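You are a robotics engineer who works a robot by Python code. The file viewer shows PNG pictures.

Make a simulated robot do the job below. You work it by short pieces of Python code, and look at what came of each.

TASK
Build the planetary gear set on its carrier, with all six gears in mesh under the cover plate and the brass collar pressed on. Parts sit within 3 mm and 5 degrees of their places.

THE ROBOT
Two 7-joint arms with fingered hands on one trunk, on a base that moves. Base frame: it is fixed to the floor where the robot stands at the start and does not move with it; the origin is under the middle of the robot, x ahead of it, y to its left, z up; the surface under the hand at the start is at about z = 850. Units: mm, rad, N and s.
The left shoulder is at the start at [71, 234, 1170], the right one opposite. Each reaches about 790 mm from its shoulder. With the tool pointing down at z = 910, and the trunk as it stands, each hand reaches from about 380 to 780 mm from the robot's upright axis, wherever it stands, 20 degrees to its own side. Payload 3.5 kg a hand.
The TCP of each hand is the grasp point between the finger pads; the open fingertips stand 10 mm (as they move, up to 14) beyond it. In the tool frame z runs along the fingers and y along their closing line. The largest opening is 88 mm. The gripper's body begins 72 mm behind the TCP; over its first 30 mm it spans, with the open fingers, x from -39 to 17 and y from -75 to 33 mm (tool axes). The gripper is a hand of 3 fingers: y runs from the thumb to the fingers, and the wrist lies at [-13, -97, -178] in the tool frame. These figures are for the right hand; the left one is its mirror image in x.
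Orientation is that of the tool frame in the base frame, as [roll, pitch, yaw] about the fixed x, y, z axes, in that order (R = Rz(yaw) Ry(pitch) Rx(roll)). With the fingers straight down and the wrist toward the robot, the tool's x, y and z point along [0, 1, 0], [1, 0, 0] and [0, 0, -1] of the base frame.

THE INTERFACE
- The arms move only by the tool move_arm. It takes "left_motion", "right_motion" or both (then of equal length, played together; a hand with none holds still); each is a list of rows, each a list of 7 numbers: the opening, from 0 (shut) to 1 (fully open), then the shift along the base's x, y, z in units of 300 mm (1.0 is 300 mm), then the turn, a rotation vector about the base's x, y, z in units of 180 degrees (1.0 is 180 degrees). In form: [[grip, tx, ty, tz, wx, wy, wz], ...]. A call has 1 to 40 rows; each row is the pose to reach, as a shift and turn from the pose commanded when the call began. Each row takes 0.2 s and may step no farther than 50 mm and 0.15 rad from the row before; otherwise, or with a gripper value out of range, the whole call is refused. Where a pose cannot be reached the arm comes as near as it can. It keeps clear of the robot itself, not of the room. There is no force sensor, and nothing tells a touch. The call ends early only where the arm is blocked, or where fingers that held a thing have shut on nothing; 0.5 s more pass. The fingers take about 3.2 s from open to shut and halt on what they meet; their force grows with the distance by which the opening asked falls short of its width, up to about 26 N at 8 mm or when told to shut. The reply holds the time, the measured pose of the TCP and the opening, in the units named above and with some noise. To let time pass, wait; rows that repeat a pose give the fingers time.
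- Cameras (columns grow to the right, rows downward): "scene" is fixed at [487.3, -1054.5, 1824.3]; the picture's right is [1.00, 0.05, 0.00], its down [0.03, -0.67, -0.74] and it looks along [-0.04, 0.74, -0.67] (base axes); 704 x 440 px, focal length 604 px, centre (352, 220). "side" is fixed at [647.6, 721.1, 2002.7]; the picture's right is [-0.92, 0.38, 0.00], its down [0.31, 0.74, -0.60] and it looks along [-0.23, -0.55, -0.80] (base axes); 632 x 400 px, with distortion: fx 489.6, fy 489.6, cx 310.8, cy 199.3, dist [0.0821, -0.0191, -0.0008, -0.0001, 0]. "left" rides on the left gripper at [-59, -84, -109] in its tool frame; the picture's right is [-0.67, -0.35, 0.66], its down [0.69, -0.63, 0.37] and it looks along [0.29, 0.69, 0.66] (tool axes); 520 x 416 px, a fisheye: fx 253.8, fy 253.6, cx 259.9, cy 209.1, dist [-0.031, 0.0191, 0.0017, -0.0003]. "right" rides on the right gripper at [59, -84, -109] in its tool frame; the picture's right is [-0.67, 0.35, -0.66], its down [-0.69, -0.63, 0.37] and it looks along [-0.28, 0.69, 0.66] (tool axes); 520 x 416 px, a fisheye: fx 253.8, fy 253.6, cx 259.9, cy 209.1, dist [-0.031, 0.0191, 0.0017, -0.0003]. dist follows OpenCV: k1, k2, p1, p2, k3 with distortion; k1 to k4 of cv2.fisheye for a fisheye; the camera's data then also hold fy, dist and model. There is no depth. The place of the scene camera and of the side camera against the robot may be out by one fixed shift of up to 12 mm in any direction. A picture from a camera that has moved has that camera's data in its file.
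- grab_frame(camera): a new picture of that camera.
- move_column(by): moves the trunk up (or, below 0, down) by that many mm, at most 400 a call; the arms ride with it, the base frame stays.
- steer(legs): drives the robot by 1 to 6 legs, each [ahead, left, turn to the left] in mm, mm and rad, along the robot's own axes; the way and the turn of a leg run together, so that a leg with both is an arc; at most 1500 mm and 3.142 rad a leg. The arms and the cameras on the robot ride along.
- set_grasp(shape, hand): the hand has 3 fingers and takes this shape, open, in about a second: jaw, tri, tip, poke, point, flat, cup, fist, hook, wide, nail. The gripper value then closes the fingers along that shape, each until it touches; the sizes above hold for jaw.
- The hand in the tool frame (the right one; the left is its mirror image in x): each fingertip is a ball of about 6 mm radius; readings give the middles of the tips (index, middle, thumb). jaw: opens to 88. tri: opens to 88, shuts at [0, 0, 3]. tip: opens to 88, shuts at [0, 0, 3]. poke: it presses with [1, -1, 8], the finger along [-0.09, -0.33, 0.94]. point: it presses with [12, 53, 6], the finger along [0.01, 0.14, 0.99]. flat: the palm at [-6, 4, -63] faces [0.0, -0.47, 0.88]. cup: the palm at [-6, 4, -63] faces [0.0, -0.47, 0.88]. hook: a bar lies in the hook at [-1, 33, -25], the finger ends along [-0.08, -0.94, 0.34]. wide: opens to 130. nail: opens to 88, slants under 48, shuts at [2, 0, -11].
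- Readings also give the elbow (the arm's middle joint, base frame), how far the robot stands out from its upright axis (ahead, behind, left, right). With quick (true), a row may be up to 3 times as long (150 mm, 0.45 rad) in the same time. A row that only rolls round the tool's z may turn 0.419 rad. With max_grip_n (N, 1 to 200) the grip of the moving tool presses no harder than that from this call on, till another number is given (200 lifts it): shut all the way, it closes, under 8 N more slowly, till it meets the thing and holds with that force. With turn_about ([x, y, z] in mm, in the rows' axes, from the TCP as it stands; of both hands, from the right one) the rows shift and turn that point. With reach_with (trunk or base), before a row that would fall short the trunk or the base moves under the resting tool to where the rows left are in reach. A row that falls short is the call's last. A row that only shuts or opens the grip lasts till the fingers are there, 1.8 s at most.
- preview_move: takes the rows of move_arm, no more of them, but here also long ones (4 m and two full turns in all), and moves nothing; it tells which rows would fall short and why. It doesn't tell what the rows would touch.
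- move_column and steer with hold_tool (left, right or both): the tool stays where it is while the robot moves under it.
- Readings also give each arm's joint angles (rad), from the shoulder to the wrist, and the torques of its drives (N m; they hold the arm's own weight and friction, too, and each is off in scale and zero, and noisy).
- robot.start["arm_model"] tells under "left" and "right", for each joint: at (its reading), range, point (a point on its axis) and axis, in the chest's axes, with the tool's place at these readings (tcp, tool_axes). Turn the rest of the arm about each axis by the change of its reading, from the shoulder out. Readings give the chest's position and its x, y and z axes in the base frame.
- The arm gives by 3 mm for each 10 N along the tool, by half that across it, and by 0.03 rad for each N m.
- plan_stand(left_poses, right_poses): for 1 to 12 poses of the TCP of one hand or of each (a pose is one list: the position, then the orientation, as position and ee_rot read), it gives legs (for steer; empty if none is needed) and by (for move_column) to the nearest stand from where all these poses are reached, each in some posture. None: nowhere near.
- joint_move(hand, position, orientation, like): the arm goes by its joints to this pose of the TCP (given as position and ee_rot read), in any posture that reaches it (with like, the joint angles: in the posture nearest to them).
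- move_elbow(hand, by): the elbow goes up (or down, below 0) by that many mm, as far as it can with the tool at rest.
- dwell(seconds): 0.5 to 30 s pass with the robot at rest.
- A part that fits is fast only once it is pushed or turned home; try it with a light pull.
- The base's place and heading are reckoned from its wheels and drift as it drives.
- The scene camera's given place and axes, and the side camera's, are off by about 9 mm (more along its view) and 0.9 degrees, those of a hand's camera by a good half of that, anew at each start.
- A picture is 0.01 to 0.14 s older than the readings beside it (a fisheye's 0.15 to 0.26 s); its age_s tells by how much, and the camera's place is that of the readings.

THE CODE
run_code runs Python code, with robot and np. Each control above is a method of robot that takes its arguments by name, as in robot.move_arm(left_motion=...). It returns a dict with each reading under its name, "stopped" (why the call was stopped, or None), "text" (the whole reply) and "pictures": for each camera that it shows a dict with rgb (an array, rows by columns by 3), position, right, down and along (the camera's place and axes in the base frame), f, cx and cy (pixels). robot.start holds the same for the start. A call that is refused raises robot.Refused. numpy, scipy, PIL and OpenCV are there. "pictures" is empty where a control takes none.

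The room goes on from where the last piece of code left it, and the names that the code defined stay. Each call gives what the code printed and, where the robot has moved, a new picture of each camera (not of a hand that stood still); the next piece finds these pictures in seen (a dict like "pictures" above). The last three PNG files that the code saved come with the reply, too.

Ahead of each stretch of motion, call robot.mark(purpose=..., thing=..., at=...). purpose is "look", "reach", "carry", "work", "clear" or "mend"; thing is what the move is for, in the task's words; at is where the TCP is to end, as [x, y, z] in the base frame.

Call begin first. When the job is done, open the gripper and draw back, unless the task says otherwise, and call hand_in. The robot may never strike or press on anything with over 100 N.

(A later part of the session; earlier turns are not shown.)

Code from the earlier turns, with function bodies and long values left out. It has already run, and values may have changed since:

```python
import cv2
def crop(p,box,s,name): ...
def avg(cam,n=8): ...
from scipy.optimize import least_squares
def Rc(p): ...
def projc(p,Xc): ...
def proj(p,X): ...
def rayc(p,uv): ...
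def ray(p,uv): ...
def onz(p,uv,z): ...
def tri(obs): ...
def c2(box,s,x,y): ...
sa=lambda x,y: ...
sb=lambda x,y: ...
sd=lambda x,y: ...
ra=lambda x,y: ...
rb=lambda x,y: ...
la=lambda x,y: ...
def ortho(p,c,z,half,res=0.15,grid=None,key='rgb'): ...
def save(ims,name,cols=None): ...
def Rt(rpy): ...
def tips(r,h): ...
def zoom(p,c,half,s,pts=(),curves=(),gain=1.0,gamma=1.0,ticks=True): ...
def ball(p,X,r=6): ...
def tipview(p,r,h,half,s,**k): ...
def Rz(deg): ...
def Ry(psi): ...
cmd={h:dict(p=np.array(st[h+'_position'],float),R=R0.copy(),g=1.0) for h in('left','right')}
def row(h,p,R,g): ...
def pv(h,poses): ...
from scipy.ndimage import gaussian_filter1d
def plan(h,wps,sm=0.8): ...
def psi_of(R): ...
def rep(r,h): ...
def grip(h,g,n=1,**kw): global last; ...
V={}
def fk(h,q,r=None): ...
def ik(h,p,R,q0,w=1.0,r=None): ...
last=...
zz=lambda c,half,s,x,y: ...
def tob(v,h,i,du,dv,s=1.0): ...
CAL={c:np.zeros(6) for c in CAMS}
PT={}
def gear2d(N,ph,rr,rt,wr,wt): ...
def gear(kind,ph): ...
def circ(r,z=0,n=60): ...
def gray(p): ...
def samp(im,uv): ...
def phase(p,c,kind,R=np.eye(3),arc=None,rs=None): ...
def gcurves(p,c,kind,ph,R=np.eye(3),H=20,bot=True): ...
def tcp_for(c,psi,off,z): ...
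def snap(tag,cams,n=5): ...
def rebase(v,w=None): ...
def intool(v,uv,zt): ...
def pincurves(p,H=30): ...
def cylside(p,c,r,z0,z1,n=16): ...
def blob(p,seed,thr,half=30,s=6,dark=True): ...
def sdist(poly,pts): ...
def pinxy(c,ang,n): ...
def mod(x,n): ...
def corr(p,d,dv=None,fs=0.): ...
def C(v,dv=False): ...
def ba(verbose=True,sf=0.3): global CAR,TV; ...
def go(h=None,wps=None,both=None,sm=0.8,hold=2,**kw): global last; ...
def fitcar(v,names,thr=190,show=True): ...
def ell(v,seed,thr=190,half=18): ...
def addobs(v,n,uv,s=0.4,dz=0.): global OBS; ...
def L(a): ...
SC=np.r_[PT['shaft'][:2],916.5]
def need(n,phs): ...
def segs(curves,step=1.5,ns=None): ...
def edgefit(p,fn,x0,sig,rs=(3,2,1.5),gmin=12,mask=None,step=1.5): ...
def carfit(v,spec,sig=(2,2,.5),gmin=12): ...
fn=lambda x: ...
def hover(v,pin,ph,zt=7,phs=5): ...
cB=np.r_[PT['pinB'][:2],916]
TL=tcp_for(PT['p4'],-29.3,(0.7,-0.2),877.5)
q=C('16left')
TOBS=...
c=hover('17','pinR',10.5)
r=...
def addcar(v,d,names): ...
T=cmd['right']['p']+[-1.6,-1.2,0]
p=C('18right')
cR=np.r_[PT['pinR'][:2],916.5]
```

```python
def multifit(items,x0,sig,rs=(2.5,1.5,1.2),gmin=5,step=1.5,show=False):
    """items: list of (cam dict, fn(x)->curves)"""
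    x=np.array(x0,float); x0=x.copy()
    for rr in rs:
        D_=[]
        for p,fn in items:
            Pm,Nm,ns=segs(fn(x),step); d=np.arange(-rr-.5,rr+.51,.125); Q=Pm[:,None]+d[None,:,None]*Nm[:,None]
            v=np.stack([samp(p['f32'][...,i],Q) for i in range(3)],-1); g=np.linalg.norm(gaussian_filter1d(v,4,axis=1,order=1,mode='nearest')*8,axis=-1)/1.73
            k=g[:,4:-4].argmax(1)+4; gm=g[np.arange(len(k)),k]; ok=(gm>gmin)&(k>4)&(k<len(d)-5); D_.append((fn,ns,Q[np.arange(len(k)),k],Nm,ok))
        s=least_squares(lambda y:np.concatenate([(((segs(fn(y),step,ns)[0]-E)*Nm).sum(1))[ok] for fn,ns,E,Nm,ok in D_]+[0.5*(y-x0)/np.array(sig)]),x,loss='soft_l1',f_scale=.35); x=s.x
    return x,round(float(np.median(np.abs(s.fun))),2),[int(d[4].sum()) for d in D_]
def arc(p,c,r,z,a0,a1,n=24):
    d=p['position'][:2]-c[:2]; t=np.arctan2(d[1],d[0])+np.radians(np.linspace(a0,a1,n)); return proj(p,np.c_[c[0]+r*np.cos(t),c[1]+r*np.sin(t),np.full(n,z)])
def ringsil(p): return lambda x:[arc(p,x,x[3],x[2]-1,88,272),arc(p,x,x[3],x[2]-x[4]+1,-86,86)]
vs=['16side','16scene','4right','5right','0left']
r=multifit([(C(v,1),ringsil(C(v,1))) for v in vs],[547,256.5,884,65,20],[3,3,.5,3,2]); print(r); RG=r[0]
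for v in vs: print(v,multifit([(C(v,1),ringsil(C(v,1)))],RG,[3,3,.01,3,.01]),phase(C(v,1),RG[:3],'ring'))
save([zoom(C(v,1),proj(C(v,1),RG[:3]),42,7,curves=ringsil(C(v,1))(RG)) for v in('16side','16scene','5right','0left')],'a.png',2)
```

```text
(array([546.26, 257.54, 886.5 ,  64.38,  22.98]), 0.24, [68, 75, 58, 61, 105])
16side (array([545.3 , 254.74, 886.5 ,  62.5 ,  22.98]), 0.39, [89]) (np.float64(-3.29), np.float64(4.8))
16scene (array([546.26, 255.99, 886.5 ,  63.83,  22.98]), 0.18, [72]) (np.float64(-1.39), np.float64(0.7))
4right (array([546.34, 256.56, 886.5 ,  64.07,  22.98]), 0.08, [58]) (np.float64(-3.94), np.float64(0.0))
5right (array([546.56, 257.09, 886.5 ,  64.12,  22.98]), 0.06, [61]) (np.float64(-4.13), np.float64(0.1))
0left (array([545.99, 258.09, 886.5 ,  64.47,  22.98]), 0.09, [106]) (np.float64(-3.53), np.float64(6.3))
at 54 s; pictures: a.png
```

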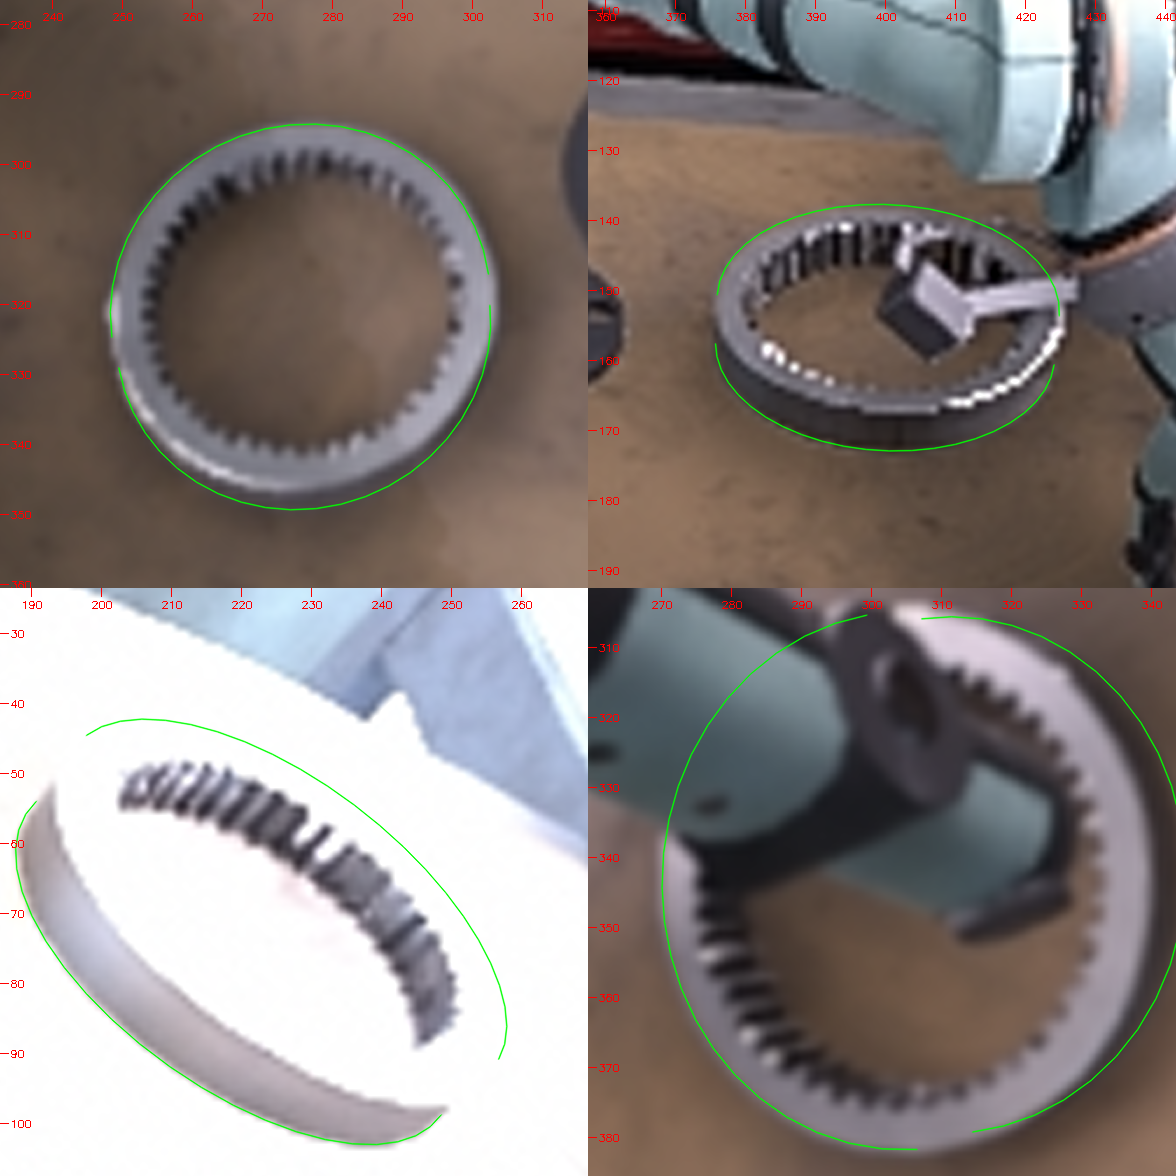

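```python
RW=58.0
def two(c,al,z):
    u=np.array([np.cos(np.radians(al)),np.sin(np.radians(al))])
    return (np.r_[np.array(c[:2])+RW*u,z],al-180),(np.r_[np.array(c[:2])-RW*u,z],al)
def pv2(seq,g=0.3):
    r=robot.preview_move(left_motion=[row('left',l[0],Ry(l[1]),g) for l,_ in seq],right_motion=[row('right',q[0],Ry(q[1]),g) for _,q in seq])
    return 'ok' if 'every row is in reach' in r else ' | '.join(t[:230] for t in r['text'].split('\n') if 'fingertips' not in t)
for a0,a1 in[(100,130),(90,130),(80,130),(70,130),(70,40),(55,40)]:
    seq=[(((600,200,980),-45),((420,-100,980),20)),two(RG,a0,940),two(RG,a0,882),two(RG,a0,975),two((480,110),(a0+a1)/2,975),two(PT['shaft'],a1,975),two(PT['shaft'],a1,915)]
    print(a0,a1,pv2(seq))
    for c_,a,z in((RG,a0,882),(PT['shaft'],a1,930)):
        for h,(p_,ps) in zip(('left','right'),two(c_,a,z)):
            q,e,m=ik(h,p_,Ry(ps),np.array([1,.7,-.7,1.6,1.7,-1.5,.2]),3.0); print('     ',h,q,'err %.1f margin %.2f'%(e,m),'elbow',fk(h,q)[2][3])
```

```text
100 130 right hand would fall short: row 2, 3, 4, 5 (row 2: the arm would meet the robot's body; short by 25.0 mm and 0.105 rad; another posture of the arm reaches the last pose; with reach_with the robot looks for a place from which the 
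      left [ 0.78  0.87 -0.29  1.25  2.14 -1.85 -0.6 ] err 0.0 margin 0.72 elbow [ 247.96  435.99 1022.43]
      right [ 1.62 -0.19 -1.1   0.2   2.26 -1.28 -0.89] err 32.0 margin 0.16 elbow [ 318.47  -69.58 1116.07]
      left [ 1.19  0.77 -1.11  2.26  1.28 -1.49  1.26] err 0.0 margin 0.26 elbow [ 323.79  372.41 1074.96]
      right [ 1.2   0.72 -0.9   1.5   2.48 -1.89 -0.71] err 0.0 margin 0.39 elbow [ 331.16 -359.19 1076.07]
90 130 right hand would fall short: row 2, 3, 4 (row 2: the arm is stretched; short by 5.0 mm and 0.017 rad; another posture of the arm reaches the last pose; with reach_with the robot looks for a place from which the rows are in reach)
      left [ 0.89  0.83 -0.34  1.08  2.23 -1.99 -0.74] err 0.0 margin 0.63 elbow [ 272.78  418.93 1034.58]
      right [ 1.61 -0.21 -0.99  0.2   2.06 -1.2  -0.73] err 11.7 margin 0.17 elbow [ 315.79  -66.26 1114.27]
      left [ 1.19  0.77 -1.11  2.26  1.28 -1.49  1.26] err 0.0 margin 0.26 elbow [ 323.79  372.41 1074.96]
      right [ 1.2   0.72 -0.9   1.5   2.48 -1.89 -0.71] err 0.0 margin 0.39 elbow [ 331.16 -359.19 1076.07]
80 130 ok
      left [ 1.01  0.78 -0.39  0.88  2.3  -2.15 -0.88] err 0.0 margin 0.57 elbow [ 298.68  396.39 1049.86]
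      right [ 1.52 -0.11 -1.01  0.52  1.8  -1.11 -0.35] err 0.1 margin 0.29 elbow [ 330.39  -99.2  1094.52]
      left [ 1.19  0.77 -1.11  2.26  1.28 -1.49  1.26] err 0.0 margin 0.26 elbow [ 323.79  372.41 1074.96]
      right [ 1.2   0.72 -0.9   1.5   2.48 -1.89 -0.71] err 0.0 margin 0.39 elbow [ 331.16 -359.19 1076.07]
70 130 ok
      left [ 1.14  0.69 -0.4   0.63  2.3  -2.32 -1.02] err 0.0 margin 0.54 elbow [ 326.06  363.55 1068.83]
      right [ 1.5  -0.01 -1.17  0.79  1.65 -1.    0.05] err 0.0 margin 0.40 elbow [ 342.15 -126.78 1091.32]
      left [ 1.19  0.77 -1.11  2.26  1.28 -1.49  1.26] err 0.0 margin 0.26 elbow [ 323.79  372.41 1074.96]
      right [ 1.2   0.72 -0.9   1.5   2.48 -1.89 -0.71] err 0.0 margin 0.39 elbow [ 331.16 -359.19 1076.07]
70 40 ok
      left [ 1.14  0.69 -0.4   0.63  2.3  -2.32 -1.02] err 0.0 margin 0.54 elbow [ 326.06  363.55 1068.83]
      right [ 1.5  -0.01 -1.17  0.79  1.65 -1.    0.05] err 0.0 margin 0.40 elbow [ 342.15 -126.78 1091.32]
      left [ 1.32  0.42 -0.92  1.24  2.48 -2.01 -0.75] err 0.0 margin 0.39 elbow [ 357.    266.49 1076.37]
      right [ 0.92  0.9  -0.88  2.42  1.29 -1.67  1.33] err 0.1 margin 0.09 elbow [ 270.93 -426.31 1041.28]
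55 40 left hand would fall short: row 3, 4 (row 3: the arm is stretched; short by 51.0 mm and 0.017 rad; another posture of the arm reaches the last pose; with reach_with the robot looks for a place from which the rows are in reach)
      left [ 1.36  0.56 -0.49  0.2   2.25 -2.42 -1.37] err 10.3 margin 0.16 elbow [ 359.12  306.68 1113.43]
      right [ 1.53  0.03 -1.3   0.97  1.4  -0.98  0.63] err 0.0 margin 0.43 elbow [ 347.16 -134.37 1099.02]
      left [ 1.32  0.42 -0.92  1.24  2.48 -2.01 -0.75] err 0.0 margin 0.39 elbow [ 357.    266.49 1076.37]
      right [ 0.92  0.9  -0.88  2.42  1.29 -1.67  1.33] err 0.1 margin 0.09 elbow [ 270.93 -426.31 1041.28]
at 54 s; pictures: scene, side
```

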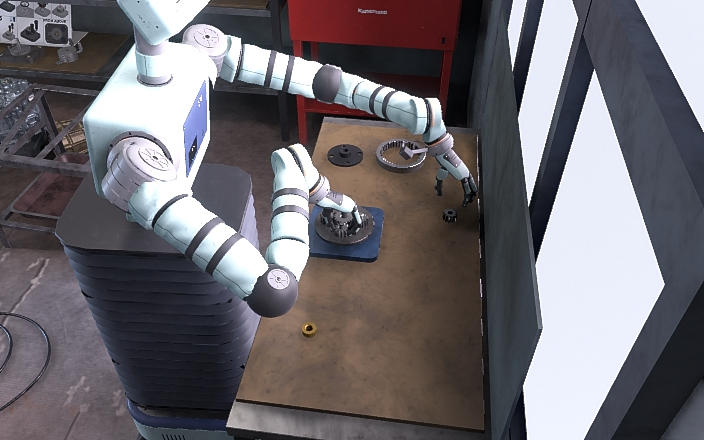

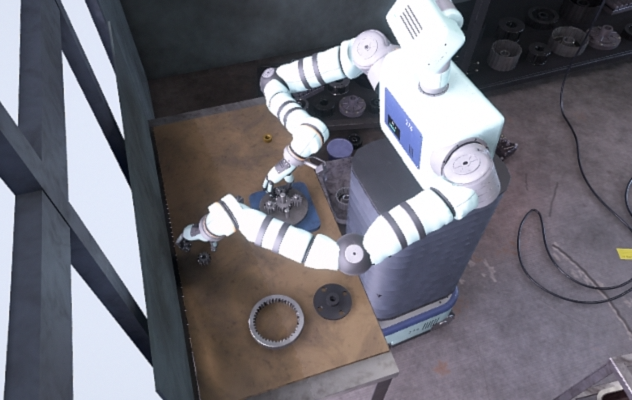

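```python
c=cmd['right']['p'].copy(); TL=tcp_for(PT['p4'],-29.3,(0.7,-0.2),877.5)
robot.mark(purpose='clear',thing='planet gear',at=[480,-170,985])
grip('right',0.48)
go('right',[(c+[0,0,30],None,None,16),(c+[3,-10,56],None,None,24),((480,-170,985),50,0.42,35)],hold=0)
robot.mark(purpose='reach',thing='planet gear',at=L(TL))
go('left',[(TL+[0,0,25],-29.3,0.54,20),(TL,-29.3,0.54,13)])
snap('19',['right','left','scene','side'])
q=C('19left'); p=C('19right')
def gfit(p,c,kind,ph,sig=(3,3,.01,8),rs=(3,2,1.2),gmin=6,hole=None):
    fn=lambda x:[proj(p,x[:3]+gear(kind,x[3]))]+([proj(p,x[:3]+circ(hole,n=24))] if hole else [])
    return edgefit(p,fn,np.r_[c,ph],sig,rs=rs,gmin=gmin)
r=gfit(q,PT['p4'],'pl',-12.3,hole=6.6); print(r,q['Rtool'].T@(r[0][:3]-q['tcp']))
SC=np.r_[PT['shaft'][:2],916.5]; GC={n:np.r_[PT['pin'+n][:2],916.5] for n in 'FLBR'}
save([zoom(q,(265,250),50,8,proj(q,tips(last,'left')),gcurves(q,r[0][:3],'pl',r[0][3],H=18),gamma=.8),zoom(p,proj(p,SC),50,8,curves=gcurves(p,SC,'sun',5,bot=False)+sum([gcurves(p,GC[n],'pl',need(n,5),bot=False) for n in 'FBR'],[]),gamma=1.6)],'a.png')
```

```text
right t 55.1 stopped None pos [413.2 -77.6 909.8] err [-0.48 -0.47 -0.2 ] psi -1.02 roterr deg [ 0.11  0.02 -0.02] w 42.2
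   tips [[4.8, 26.8, 3.3], [-8.9, 27.6, 3.5], [-1.3, -28.5, 2.3]] q [1.052, 0.716, -1.047, 2.29, 1.367, -2.285, 2.339] tq [10.17, 2.57, 5.6, 1.81, -0.29, -0.14, 0.04] chest [12.9, -0.8, 1156.6] base [-2.2, 1.1, -0.002]
right t 57.8 stopped None pos [ 480.1 -168.8  984.9] err [ 0.1  1.2 -0.1] psi 49.92 roterr deg [-0.04  0.18 -0.08] w 37.7
   tips [[4.5, 25.4, 3.1], [-9.0, 25.5, 4.0], [0.3, -25.4, 1.4]] q [0.838, 0.951, -0.41, 2.026, 1.756, -1.662, 0.581] tq [10.34, 6.2, 5.55, 1.62, -0.02, 0.21, 0.06] chest [13.6, -1.5, 1157.7] base [-2.2, 1.1, -0.002]
left t 59.4 stopped None pos [661.8  24.7 878.1] err [0.61 0.74 0.6 ] psi -29.32 roterr deg [ 0.02  0.03 -0.02] w 48.4
   tips [[-4.9, 30.7, 4.5], [9.2, 29.6, 3.9], [0.2, -30.6, 2.7]] q [1.26, 0.367, -0.846, 0.998, 1.197, -1.182, 0.59] tq [12.44, 4.48, 4.37, 0.76, 0.04, 0.06, 0.11] chest [13.4, -1.4, 1157.7] base [-2.2, 1.1, -0.002]
19right cam-implied tcp - cmd [ 1.03 -0.37 -0.15]
19left cam-implied tcp - cmd [ 0.15 -1.3   3.91]
(array([660.99,  23.23, 883.95, -12.7 ]), 0.23, 210, 222) [-0.71 -0.05 -5.32]
at 59 s; pictures: scene, right, left, side, a.png
```

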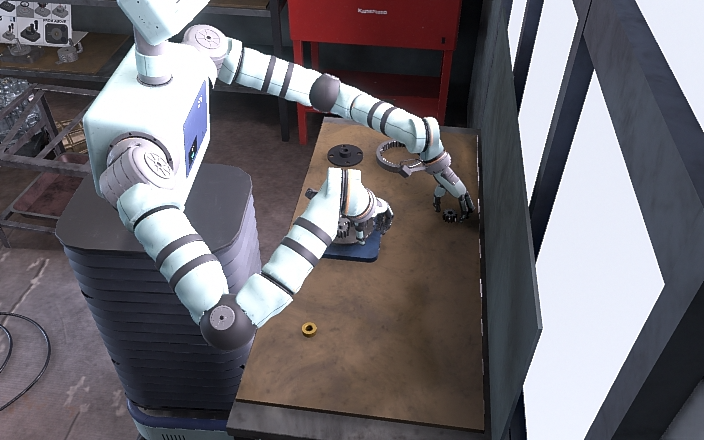

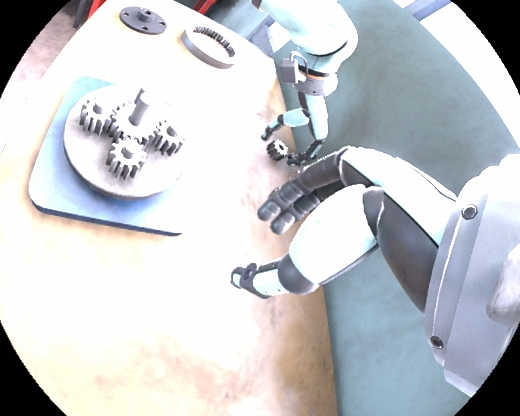

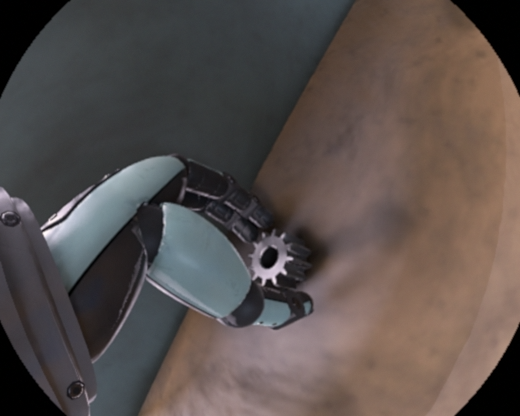

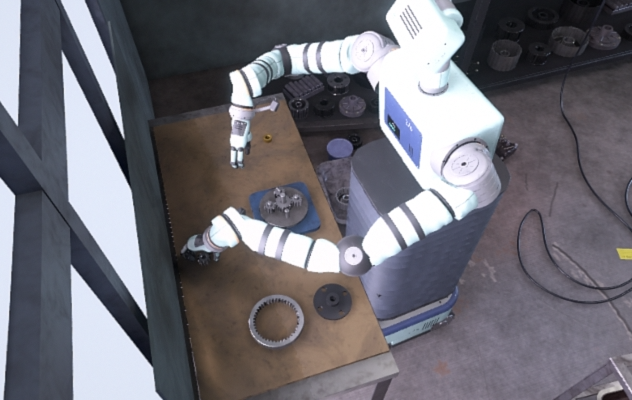

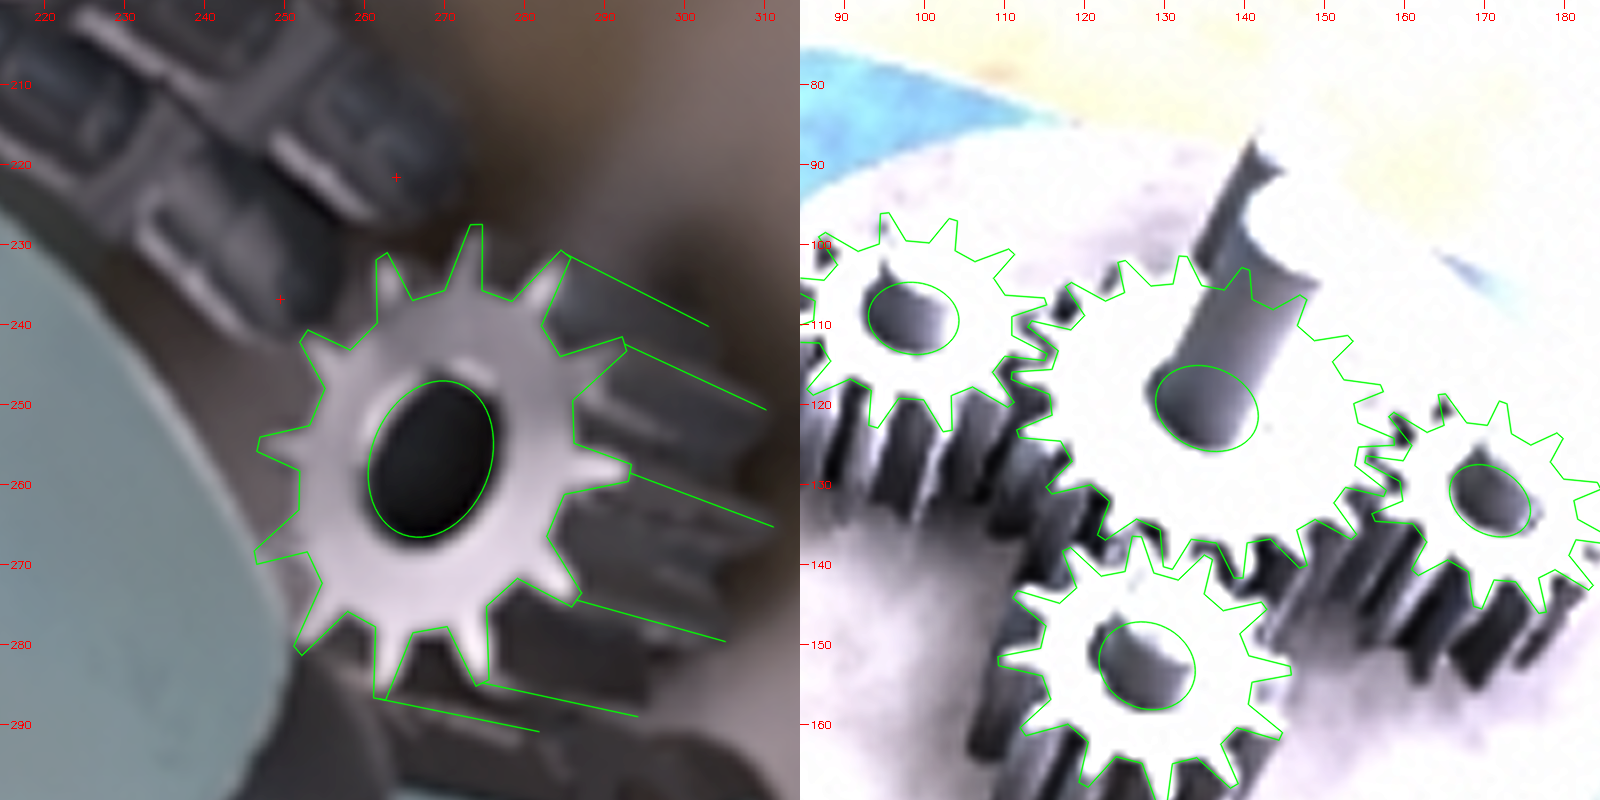

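```python
addobs('19left','p4',proj(q,r[0][:3]),.4,0)
grip('left',0.0,1,max_grip_n=12)
snap('20',['left'])
q=C('20left'); r=gfit(q,r[0][:3],'pl',-12.3,hole=6.6); offL=q['Rtool'].T@(r[0][:3]-q['tcp']); print(r,offL)
psiL=-29.3+((need('L',5)-r[0][3])%30); print(psiL)
assert 20<last['left_gripper_width']<33 and -16<psiL<5
c=cmd['left']['p'].copy(); T=tcp_for(PT['pinL'],psiL,offL,946)
robot.mark(purpose='carry',thing='planet gear',at=L(np.r_[T[:2],910]))
go('left',[(c+[0,0,25],None,0,14),(c+[-25,0,70],-28,0,28),(T+[18,8,16],psiL,0,38),(T,psiL,0,12)])
snap('21',['left','right','scene','side'])
q=C('21left'); r=gfit(q,q['tcp']+q['Rtool']@offL,'pl',10.5,hole=6.6); c=r[0][:3]; print(r,q['Rtool'].T@(c-q['tcp']),'gear-pin',c-PT['pinL'])
save([zoom(q,(315,245),75,7,curves=pincurves(q)+gcurves(q,SC,'sun',5,H=18,bot=False)+gcurves(q,c,'pl',r[0][3],H=18),gamma=.8)],'a.png')
save([zoom(V['21'+k],proj(C('21'+k),c-[0,0,15]),h_,s_,curves=gcurves(C('21'+k),c,'pl',r[0][3],H=18)+pincurves(C('21'+k))) for k,h_,s_ in(('right',32,11),('side',22,16))],'b.png',2)
```

```text
left t 61.1 stopped None pos [661.8  24.8 878.1] err [0.61 0.84 0.6 ] psi -29.32 roterr deg [ 0.02  0.03 -0.02] w 24.4
   tips [[-6.5, 17.9, 2.6], [9.2, 18.9, 2.9], [0.3, -20.0, 3.2]] q [1.26, 0.367, -0.846, 0.998, 1.197, -1.183, 0.59] tq [12.34, 5.31, 4.64, 1.0, 0.09, 0.02, 0.07] chest [13.5, -1.3, 1157.7] base [-2.2, 1.1, -0.002]
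20left cam-implied tcp - cmd [ 0.15 -1.19  3.92]
(array([661.11,  24.8 , 883.95,  -9.11]), 0.27, 159, 218) [ 0.67 -0.69 -5.32]
-9.780301936850233
left t 64.3 stopped None pos [419.5  -1.3 947.9] err [-0.81  1.92  1.9 ] psi -9.90 roterr deg [ 0.22 -0.07 -0.12] w 24.2
   tips [[-5.3, 16.0, 3.3], [9.2, 18.1, 2.9], [-0.2, -19.2, 1.9]] q [1.251, 0.546, -1.07, 2.15, 1.443, -2.22, 2.215] tq [9.13, 3.03, 6.03, 0.09, -0.31, -0.36, 0.03] chest [13.1, -0.8, 1158.1] base [-2.2, 1.1, -0.002]
21left cam-implied tcp - cmd [-1.35  1.65  3.85]
21right cam-implied tcp - cmd [ 1.03 -0.37 -0.15]
(array([418.69,  -1.  , 952.78,  11.13]), 0.26, 182, 220) [ 1.13 -1.31 -5.32] gear-pin [-1.05  1.44 26.08]
at 64 s; pictures: scene, left, side, a.png, b.png
```

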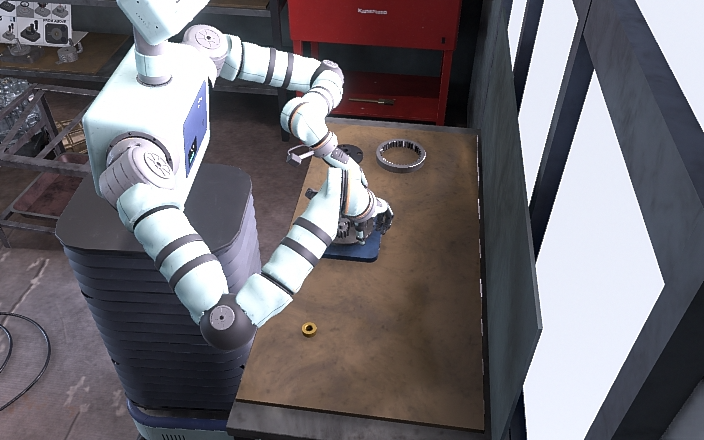

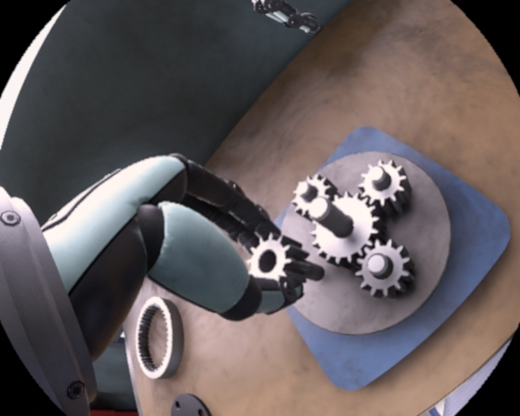

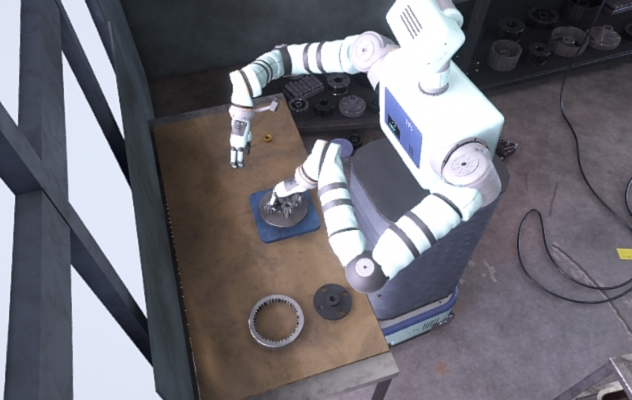

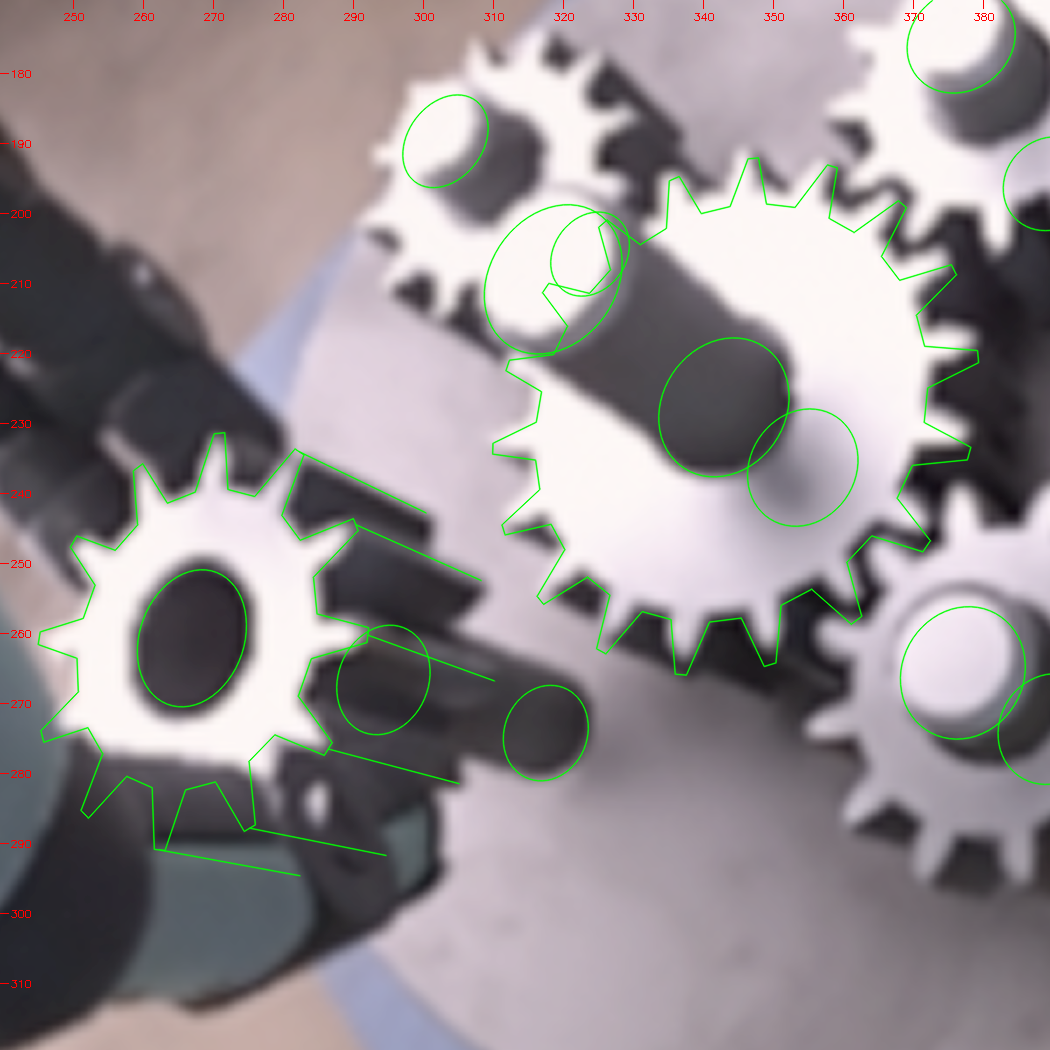

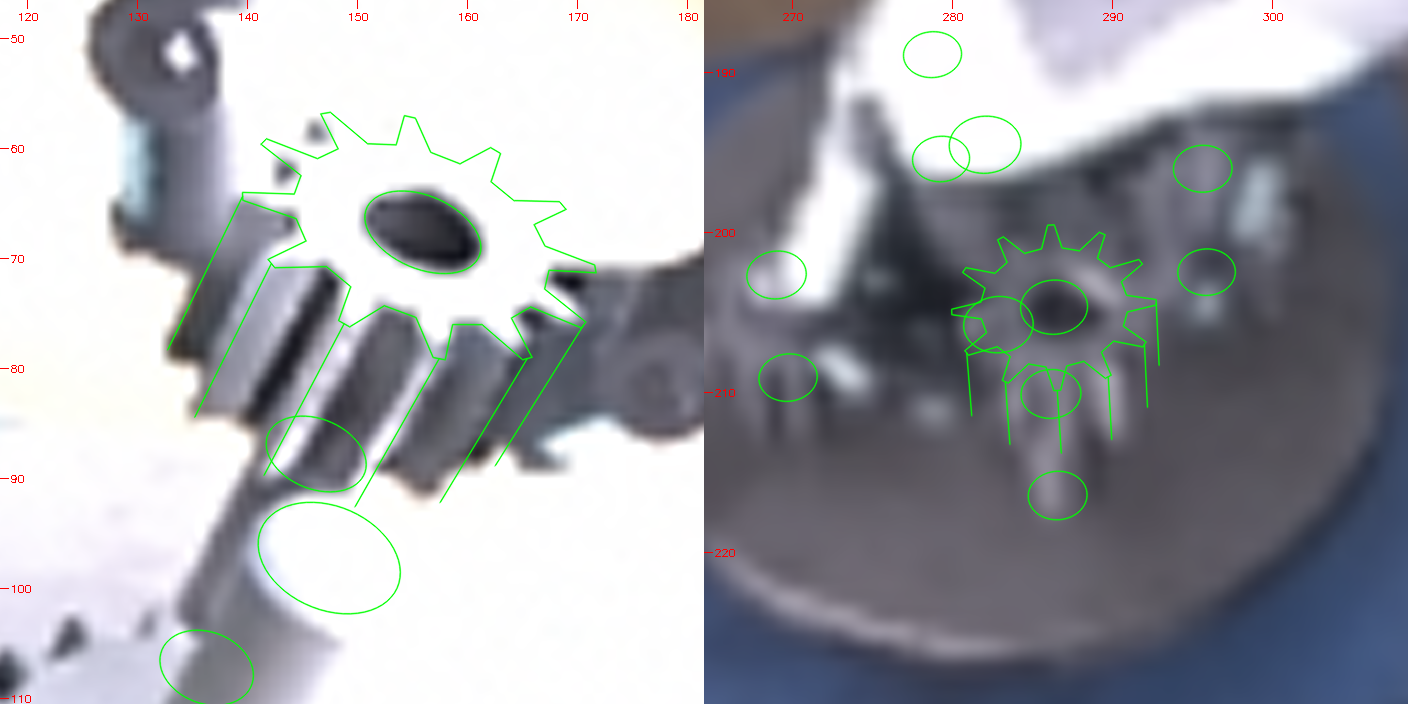

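```python
F21={}
for n in 'FBR': F21[n]=gfit(q,GC[n],'pl',need(n,5),rs=(2,1.2))[0]; print(n,F21[n][:3]-GC[n],F21[n][3])
F21['S']=gfit(q,SC,'sun',5,rs=(2,1.2))[0]; print(F21['S'][:3]-SC,F21['S'][3])
r2,cu=carfit('21left',dict(B=19,R=19,F=19,L=0,S=19),sig=(2,2,1),gmin=6); print(r2); addcar('21left',r2[0],'BRFLS')
addobs('21left','g21',proj(q,c),.4,0); addobs('21right','g21',ell('21right',(156,68),150,10),.4,-1.5); addobs('21side','g21',(286.5,204.8),.3,-.6)
r3,cu=carfit('21right',dict(B=19,R=19,F=19,S=19),sig=(2,2,.3)); print(r3); addcar('21right',r3[0],'BRFS')
T=cmd['left']['p']+[1.2,-1.6,0]
go('left',[(np.r_[T[:2],943],None,0,3),(np.r_[T[:2],935],None,0,5),(np.r_[T[:2],910],None,0,6)],sm=0.5)
snap('22',['left','right','scene','side'])
q=C('22left'); p=C('22right')
allg=lambda p,phs=5:gcurves(p,SC,'sun',phs,bot=False)+sum([gcurves(p,GC[n],'pl',need(n,phs),bot=False) for n in 'FBRL'],[])
save([zoom(q,(305,225),80,5,curves=allg(q),gamma=.9),zoom(p,proj(p,SC),50,8,curves=allg(p),gamma=1.6)],'a.png')
```

```text
F [ 0.85 -0.66  0.  ] -4.5344912069669014
B [ 0.96 -0.61  0.  ] -6.587166760663127
R [ 1.06 -0.75  0.  ] 10.205634650810895
[ 1.01 -0.6   0.  ] 6.01405199882986
(array([-2.19, -0.77,  5.41]), 0.86, 219, 278)
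(array([-0.99, -0.17,  0.57]), 0.45, 113, 142)
left t 66.4 stopped None pos [421.8  -3.7 913.4] err [0.29 1.12 3.4 ] psi -9.90 roterr deg [ 0.22 -0.07 -0.12] w 23.8
   tips [[-5.7, 15.9, 2.7], [9.2, 18.1, 2.9], [1.2, -20.3, 3.0]] q [1.171, 0.525, -1.114, 2.112, 1.29, -2.136, 2.14] tq [8.52, 3.74, 4.99, 0.05, -0.11, -0.45, 0.09] chest [12.7, -0.9, 1158.2] base [-2.2, 1.1, -0.002]
22left cam-implied tcp - cmd [0.03 0.31 3.57]
22right cam-implied tcp - cmd [ 0.83 -0.38 -0.14]
at 66 s; pictures: scene, left, side, a.png
```

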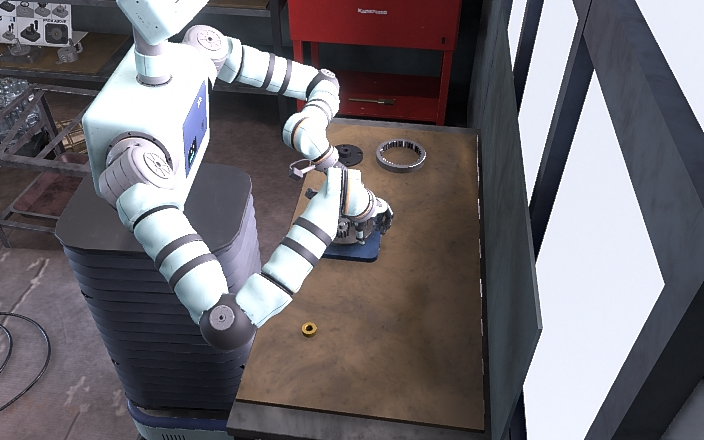

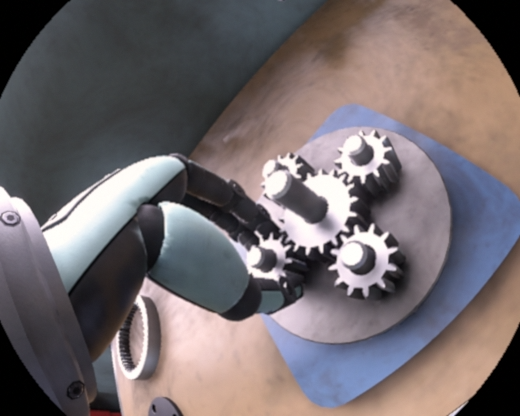

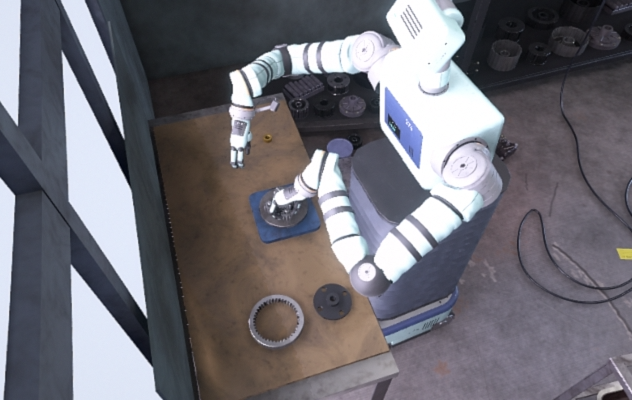

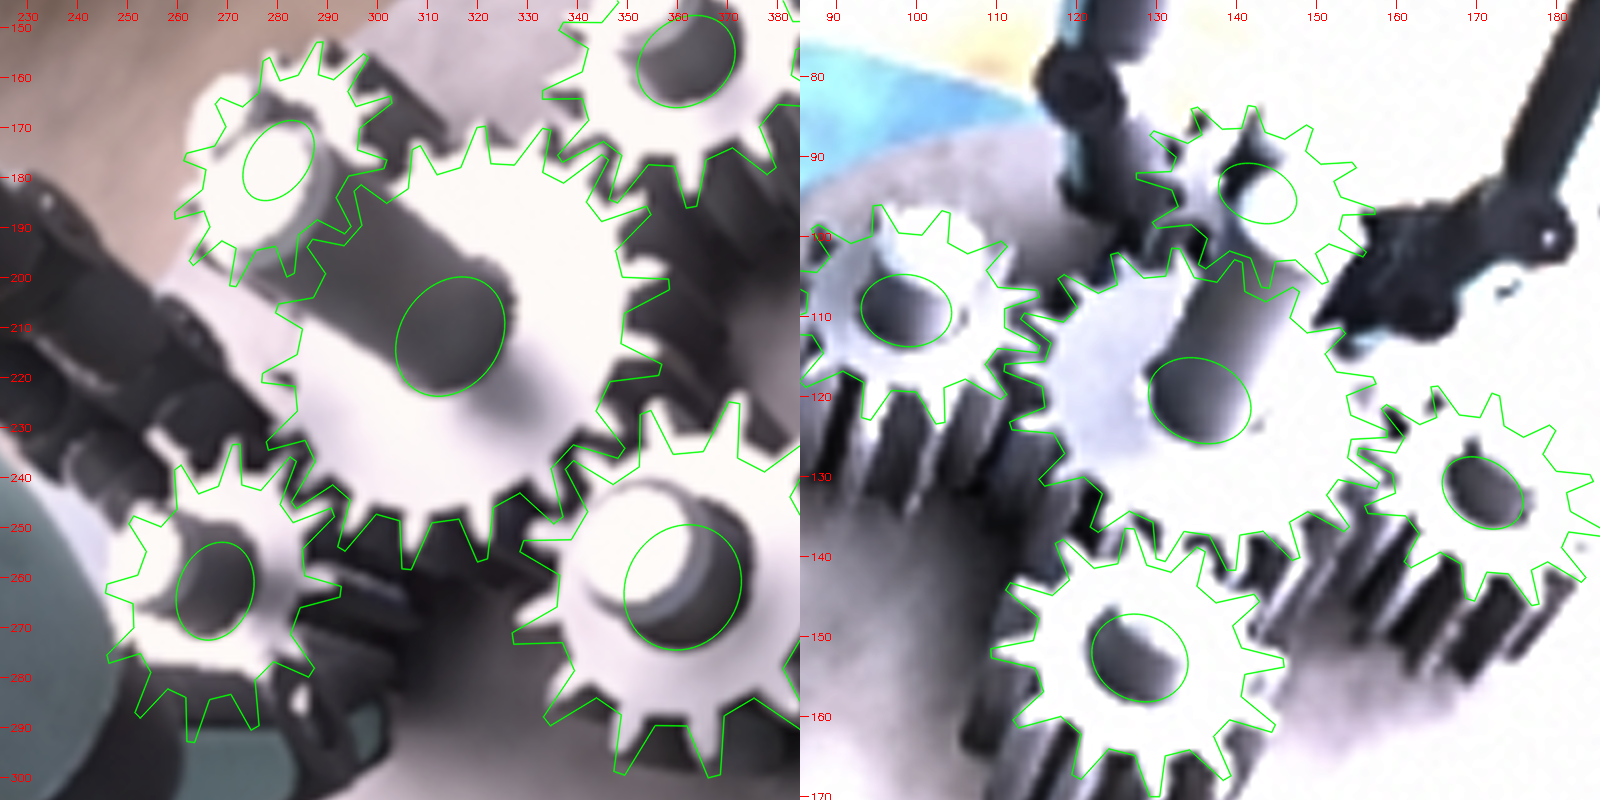

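```python
addcar('21left',np.array([1.0,-.65,0]),'BRFLS'); ba(False); print(CAL,PT['shaft'],CAR)
def plane(p,o,ex,ey,half=(70,70),res=0.2,grid=10):
    gx=np.arange(-half[0],half[0],res); gy=np.arange(-half[1],half[1],res)
    X=o+gx[None,:,None]*ex+gy[:,None,None]*ey; uv=proj(p,X).astype(np.float32); im=cv2.remap(p['rgb'],uv[...,0],uv[...,1],cv2.INTER_CUBIC).copy()
    for a in range(-half[0]//grid*grid,half[0],grid):
        for b in range(-half[1]//grid*grid,half[1],grid): cv2.circle(im,(int((a+half[0])/res),int((b+half[1])/res)),3 if a==0 and b==0 else 1,(0,255,0),-1)
    return im
q=V['21left']; p=V['17right']
save([plane(C('21right'),q['tcp']+q['Rtool']@[-3,0,-30],q['Rtool'][:,1],q['Rtool'][:,2],(70,50)),plane(C('17side'),p['tcp']+p['Rtool']@[3,0,-30],p['Rtool'][:,1],p['Rtool'][:,2],(70,50)),
      plane(C('17right'),V['16left']['tcp']+V['16left']['Rtool']@[-3,0,-30],V['16left']['Rtool'][:,1],V['16left']['Rtool'][:,2],(70,50)),plane(C('17scene'),p['tcp']+p['Rtool']@[-7,0,-30],p['Rtool'][:,1],p['Rtool'][:,2],(70,50))],'a.png',2)
q=C('21left',1); print(multifit([(q,ringsil(q))],RG,[3,3,.01,3,.01]),phase(q,RG[:3],'ring'))
save([zoom(q,proj(q,RG[:3]),50,9,curves=ringsil(q)(RG))],'b.png')
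```

```text
{'scene': array([-0.25, -2.79,  4.28, -0.39, -0.05, -0.29]), 'side': array([-0.78,  2.5 ,  5.15, -0.12,  0.07, -0.12]), 'left': array([-5.06, -0.91,  6.69, -0.09,  0.07,  0.3 ]), 'right': array([-2.43,  6.19, -6.13, -0.28,  0.03,  0.47])} [416.52 -40.   948.51] -4.859712607920325
(array([545.06, 255.35, 886.5 ,  63.72,  22.98]), 0.17, [126]) (np.float64(-4.25), np.float64(0.2))
at 66 s; pictures: a.png, b.png
```

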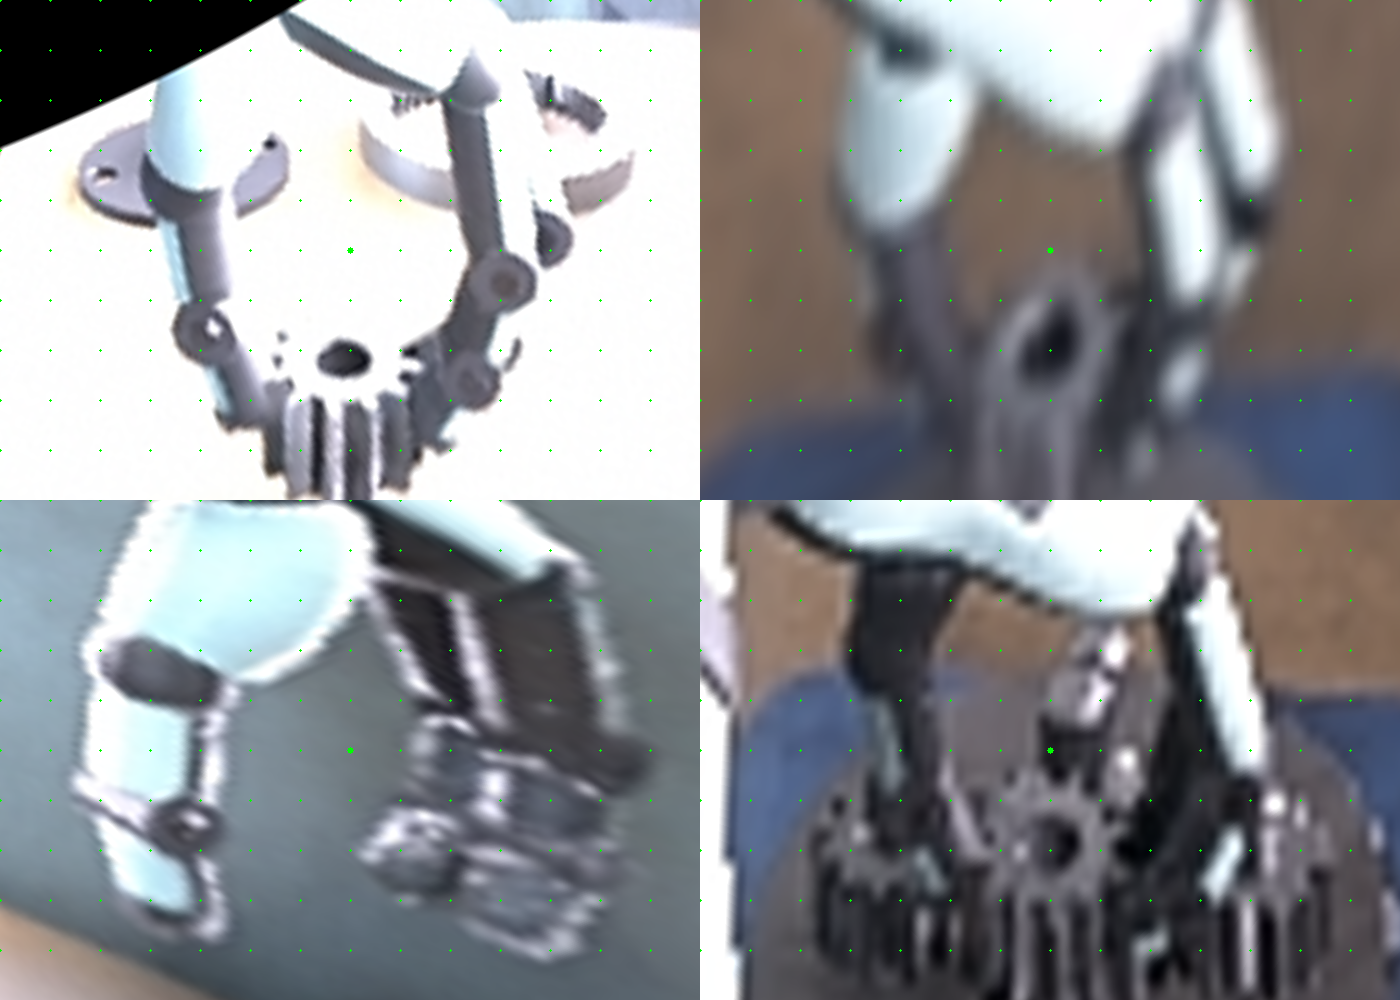

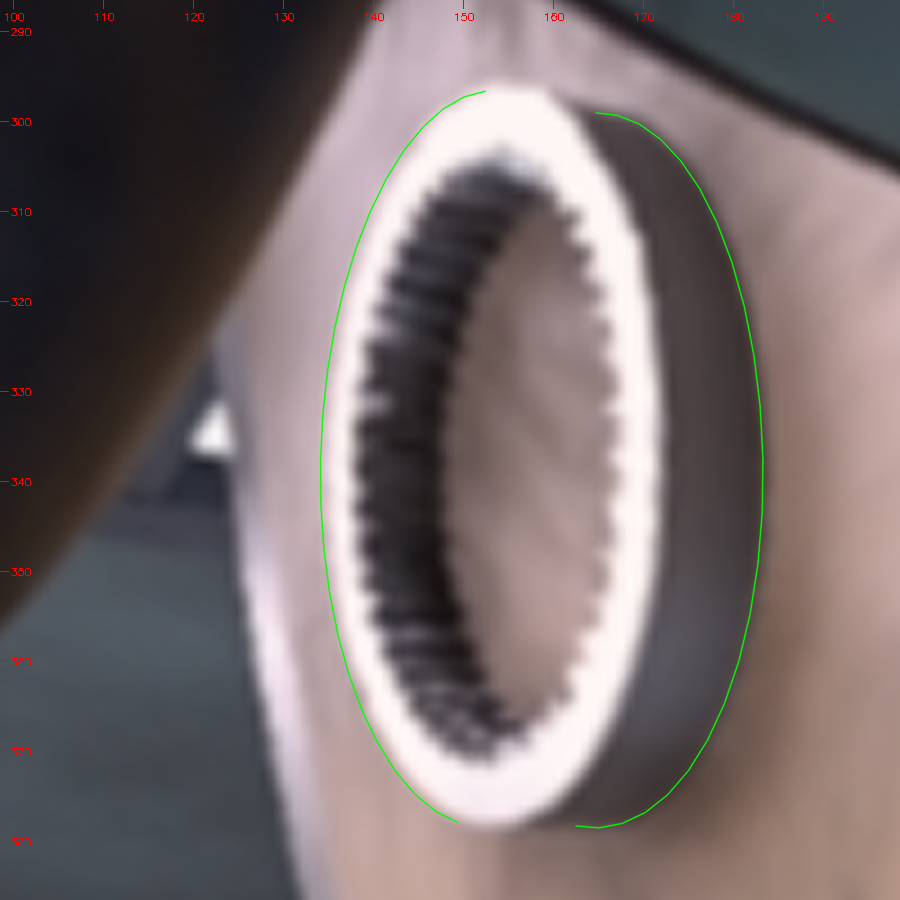

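```python
RW=57.6; RC=np.array([545.8,256.5,884.5])
def two(c,al,z):
    u=np.array([np.cos(np.radians(al)),np.sin(np.radians(al))]); c=np.array(c[:2])
    return (tcp_for(c+RW*u,al-180,(0.9,0),z),al-180),(tcp_for(c-RW*u,al,(-0.9,0),z),al)
cl=cmd['left']['p']; cr=cmd['right']['p']
for a0 in(72,76,80):
  for a1 in(130,40):
    e=two(RC,a0,965)
    seq=[((cl+[0,0,55],-10),(cr,50))]+[((cl+[0,0,55]+(e[0][0]-cl-[0,0,55])*s,-10+(e[0][1]+10)*s),(cr+(e[1][0]-cr)*s,50+(a0-50)*s)) for s in np.linspace(.1,1,10)]+[two(RC,a0,920),two(RC,a0,882),two(RC,a0,930)]
    seq+=[two(RC+(PT['shaft']-RC)*s,a0+(a1-a0)*s,min(930+150*s,980)) for s in np.linspace(.1,1,10)]+[two(PT['shaft'],a1,945),two(PT['shaft'],a1,916),two(PT['shaft'],a1,975)]
    print(a0,a1,pv2(seq,0.34))
```

```text
72 130 ok
72 40 ok
76 130 ok
76 40 ok
80 130 ok
80 40 ok
at 66 s; pictures: scene, side
```

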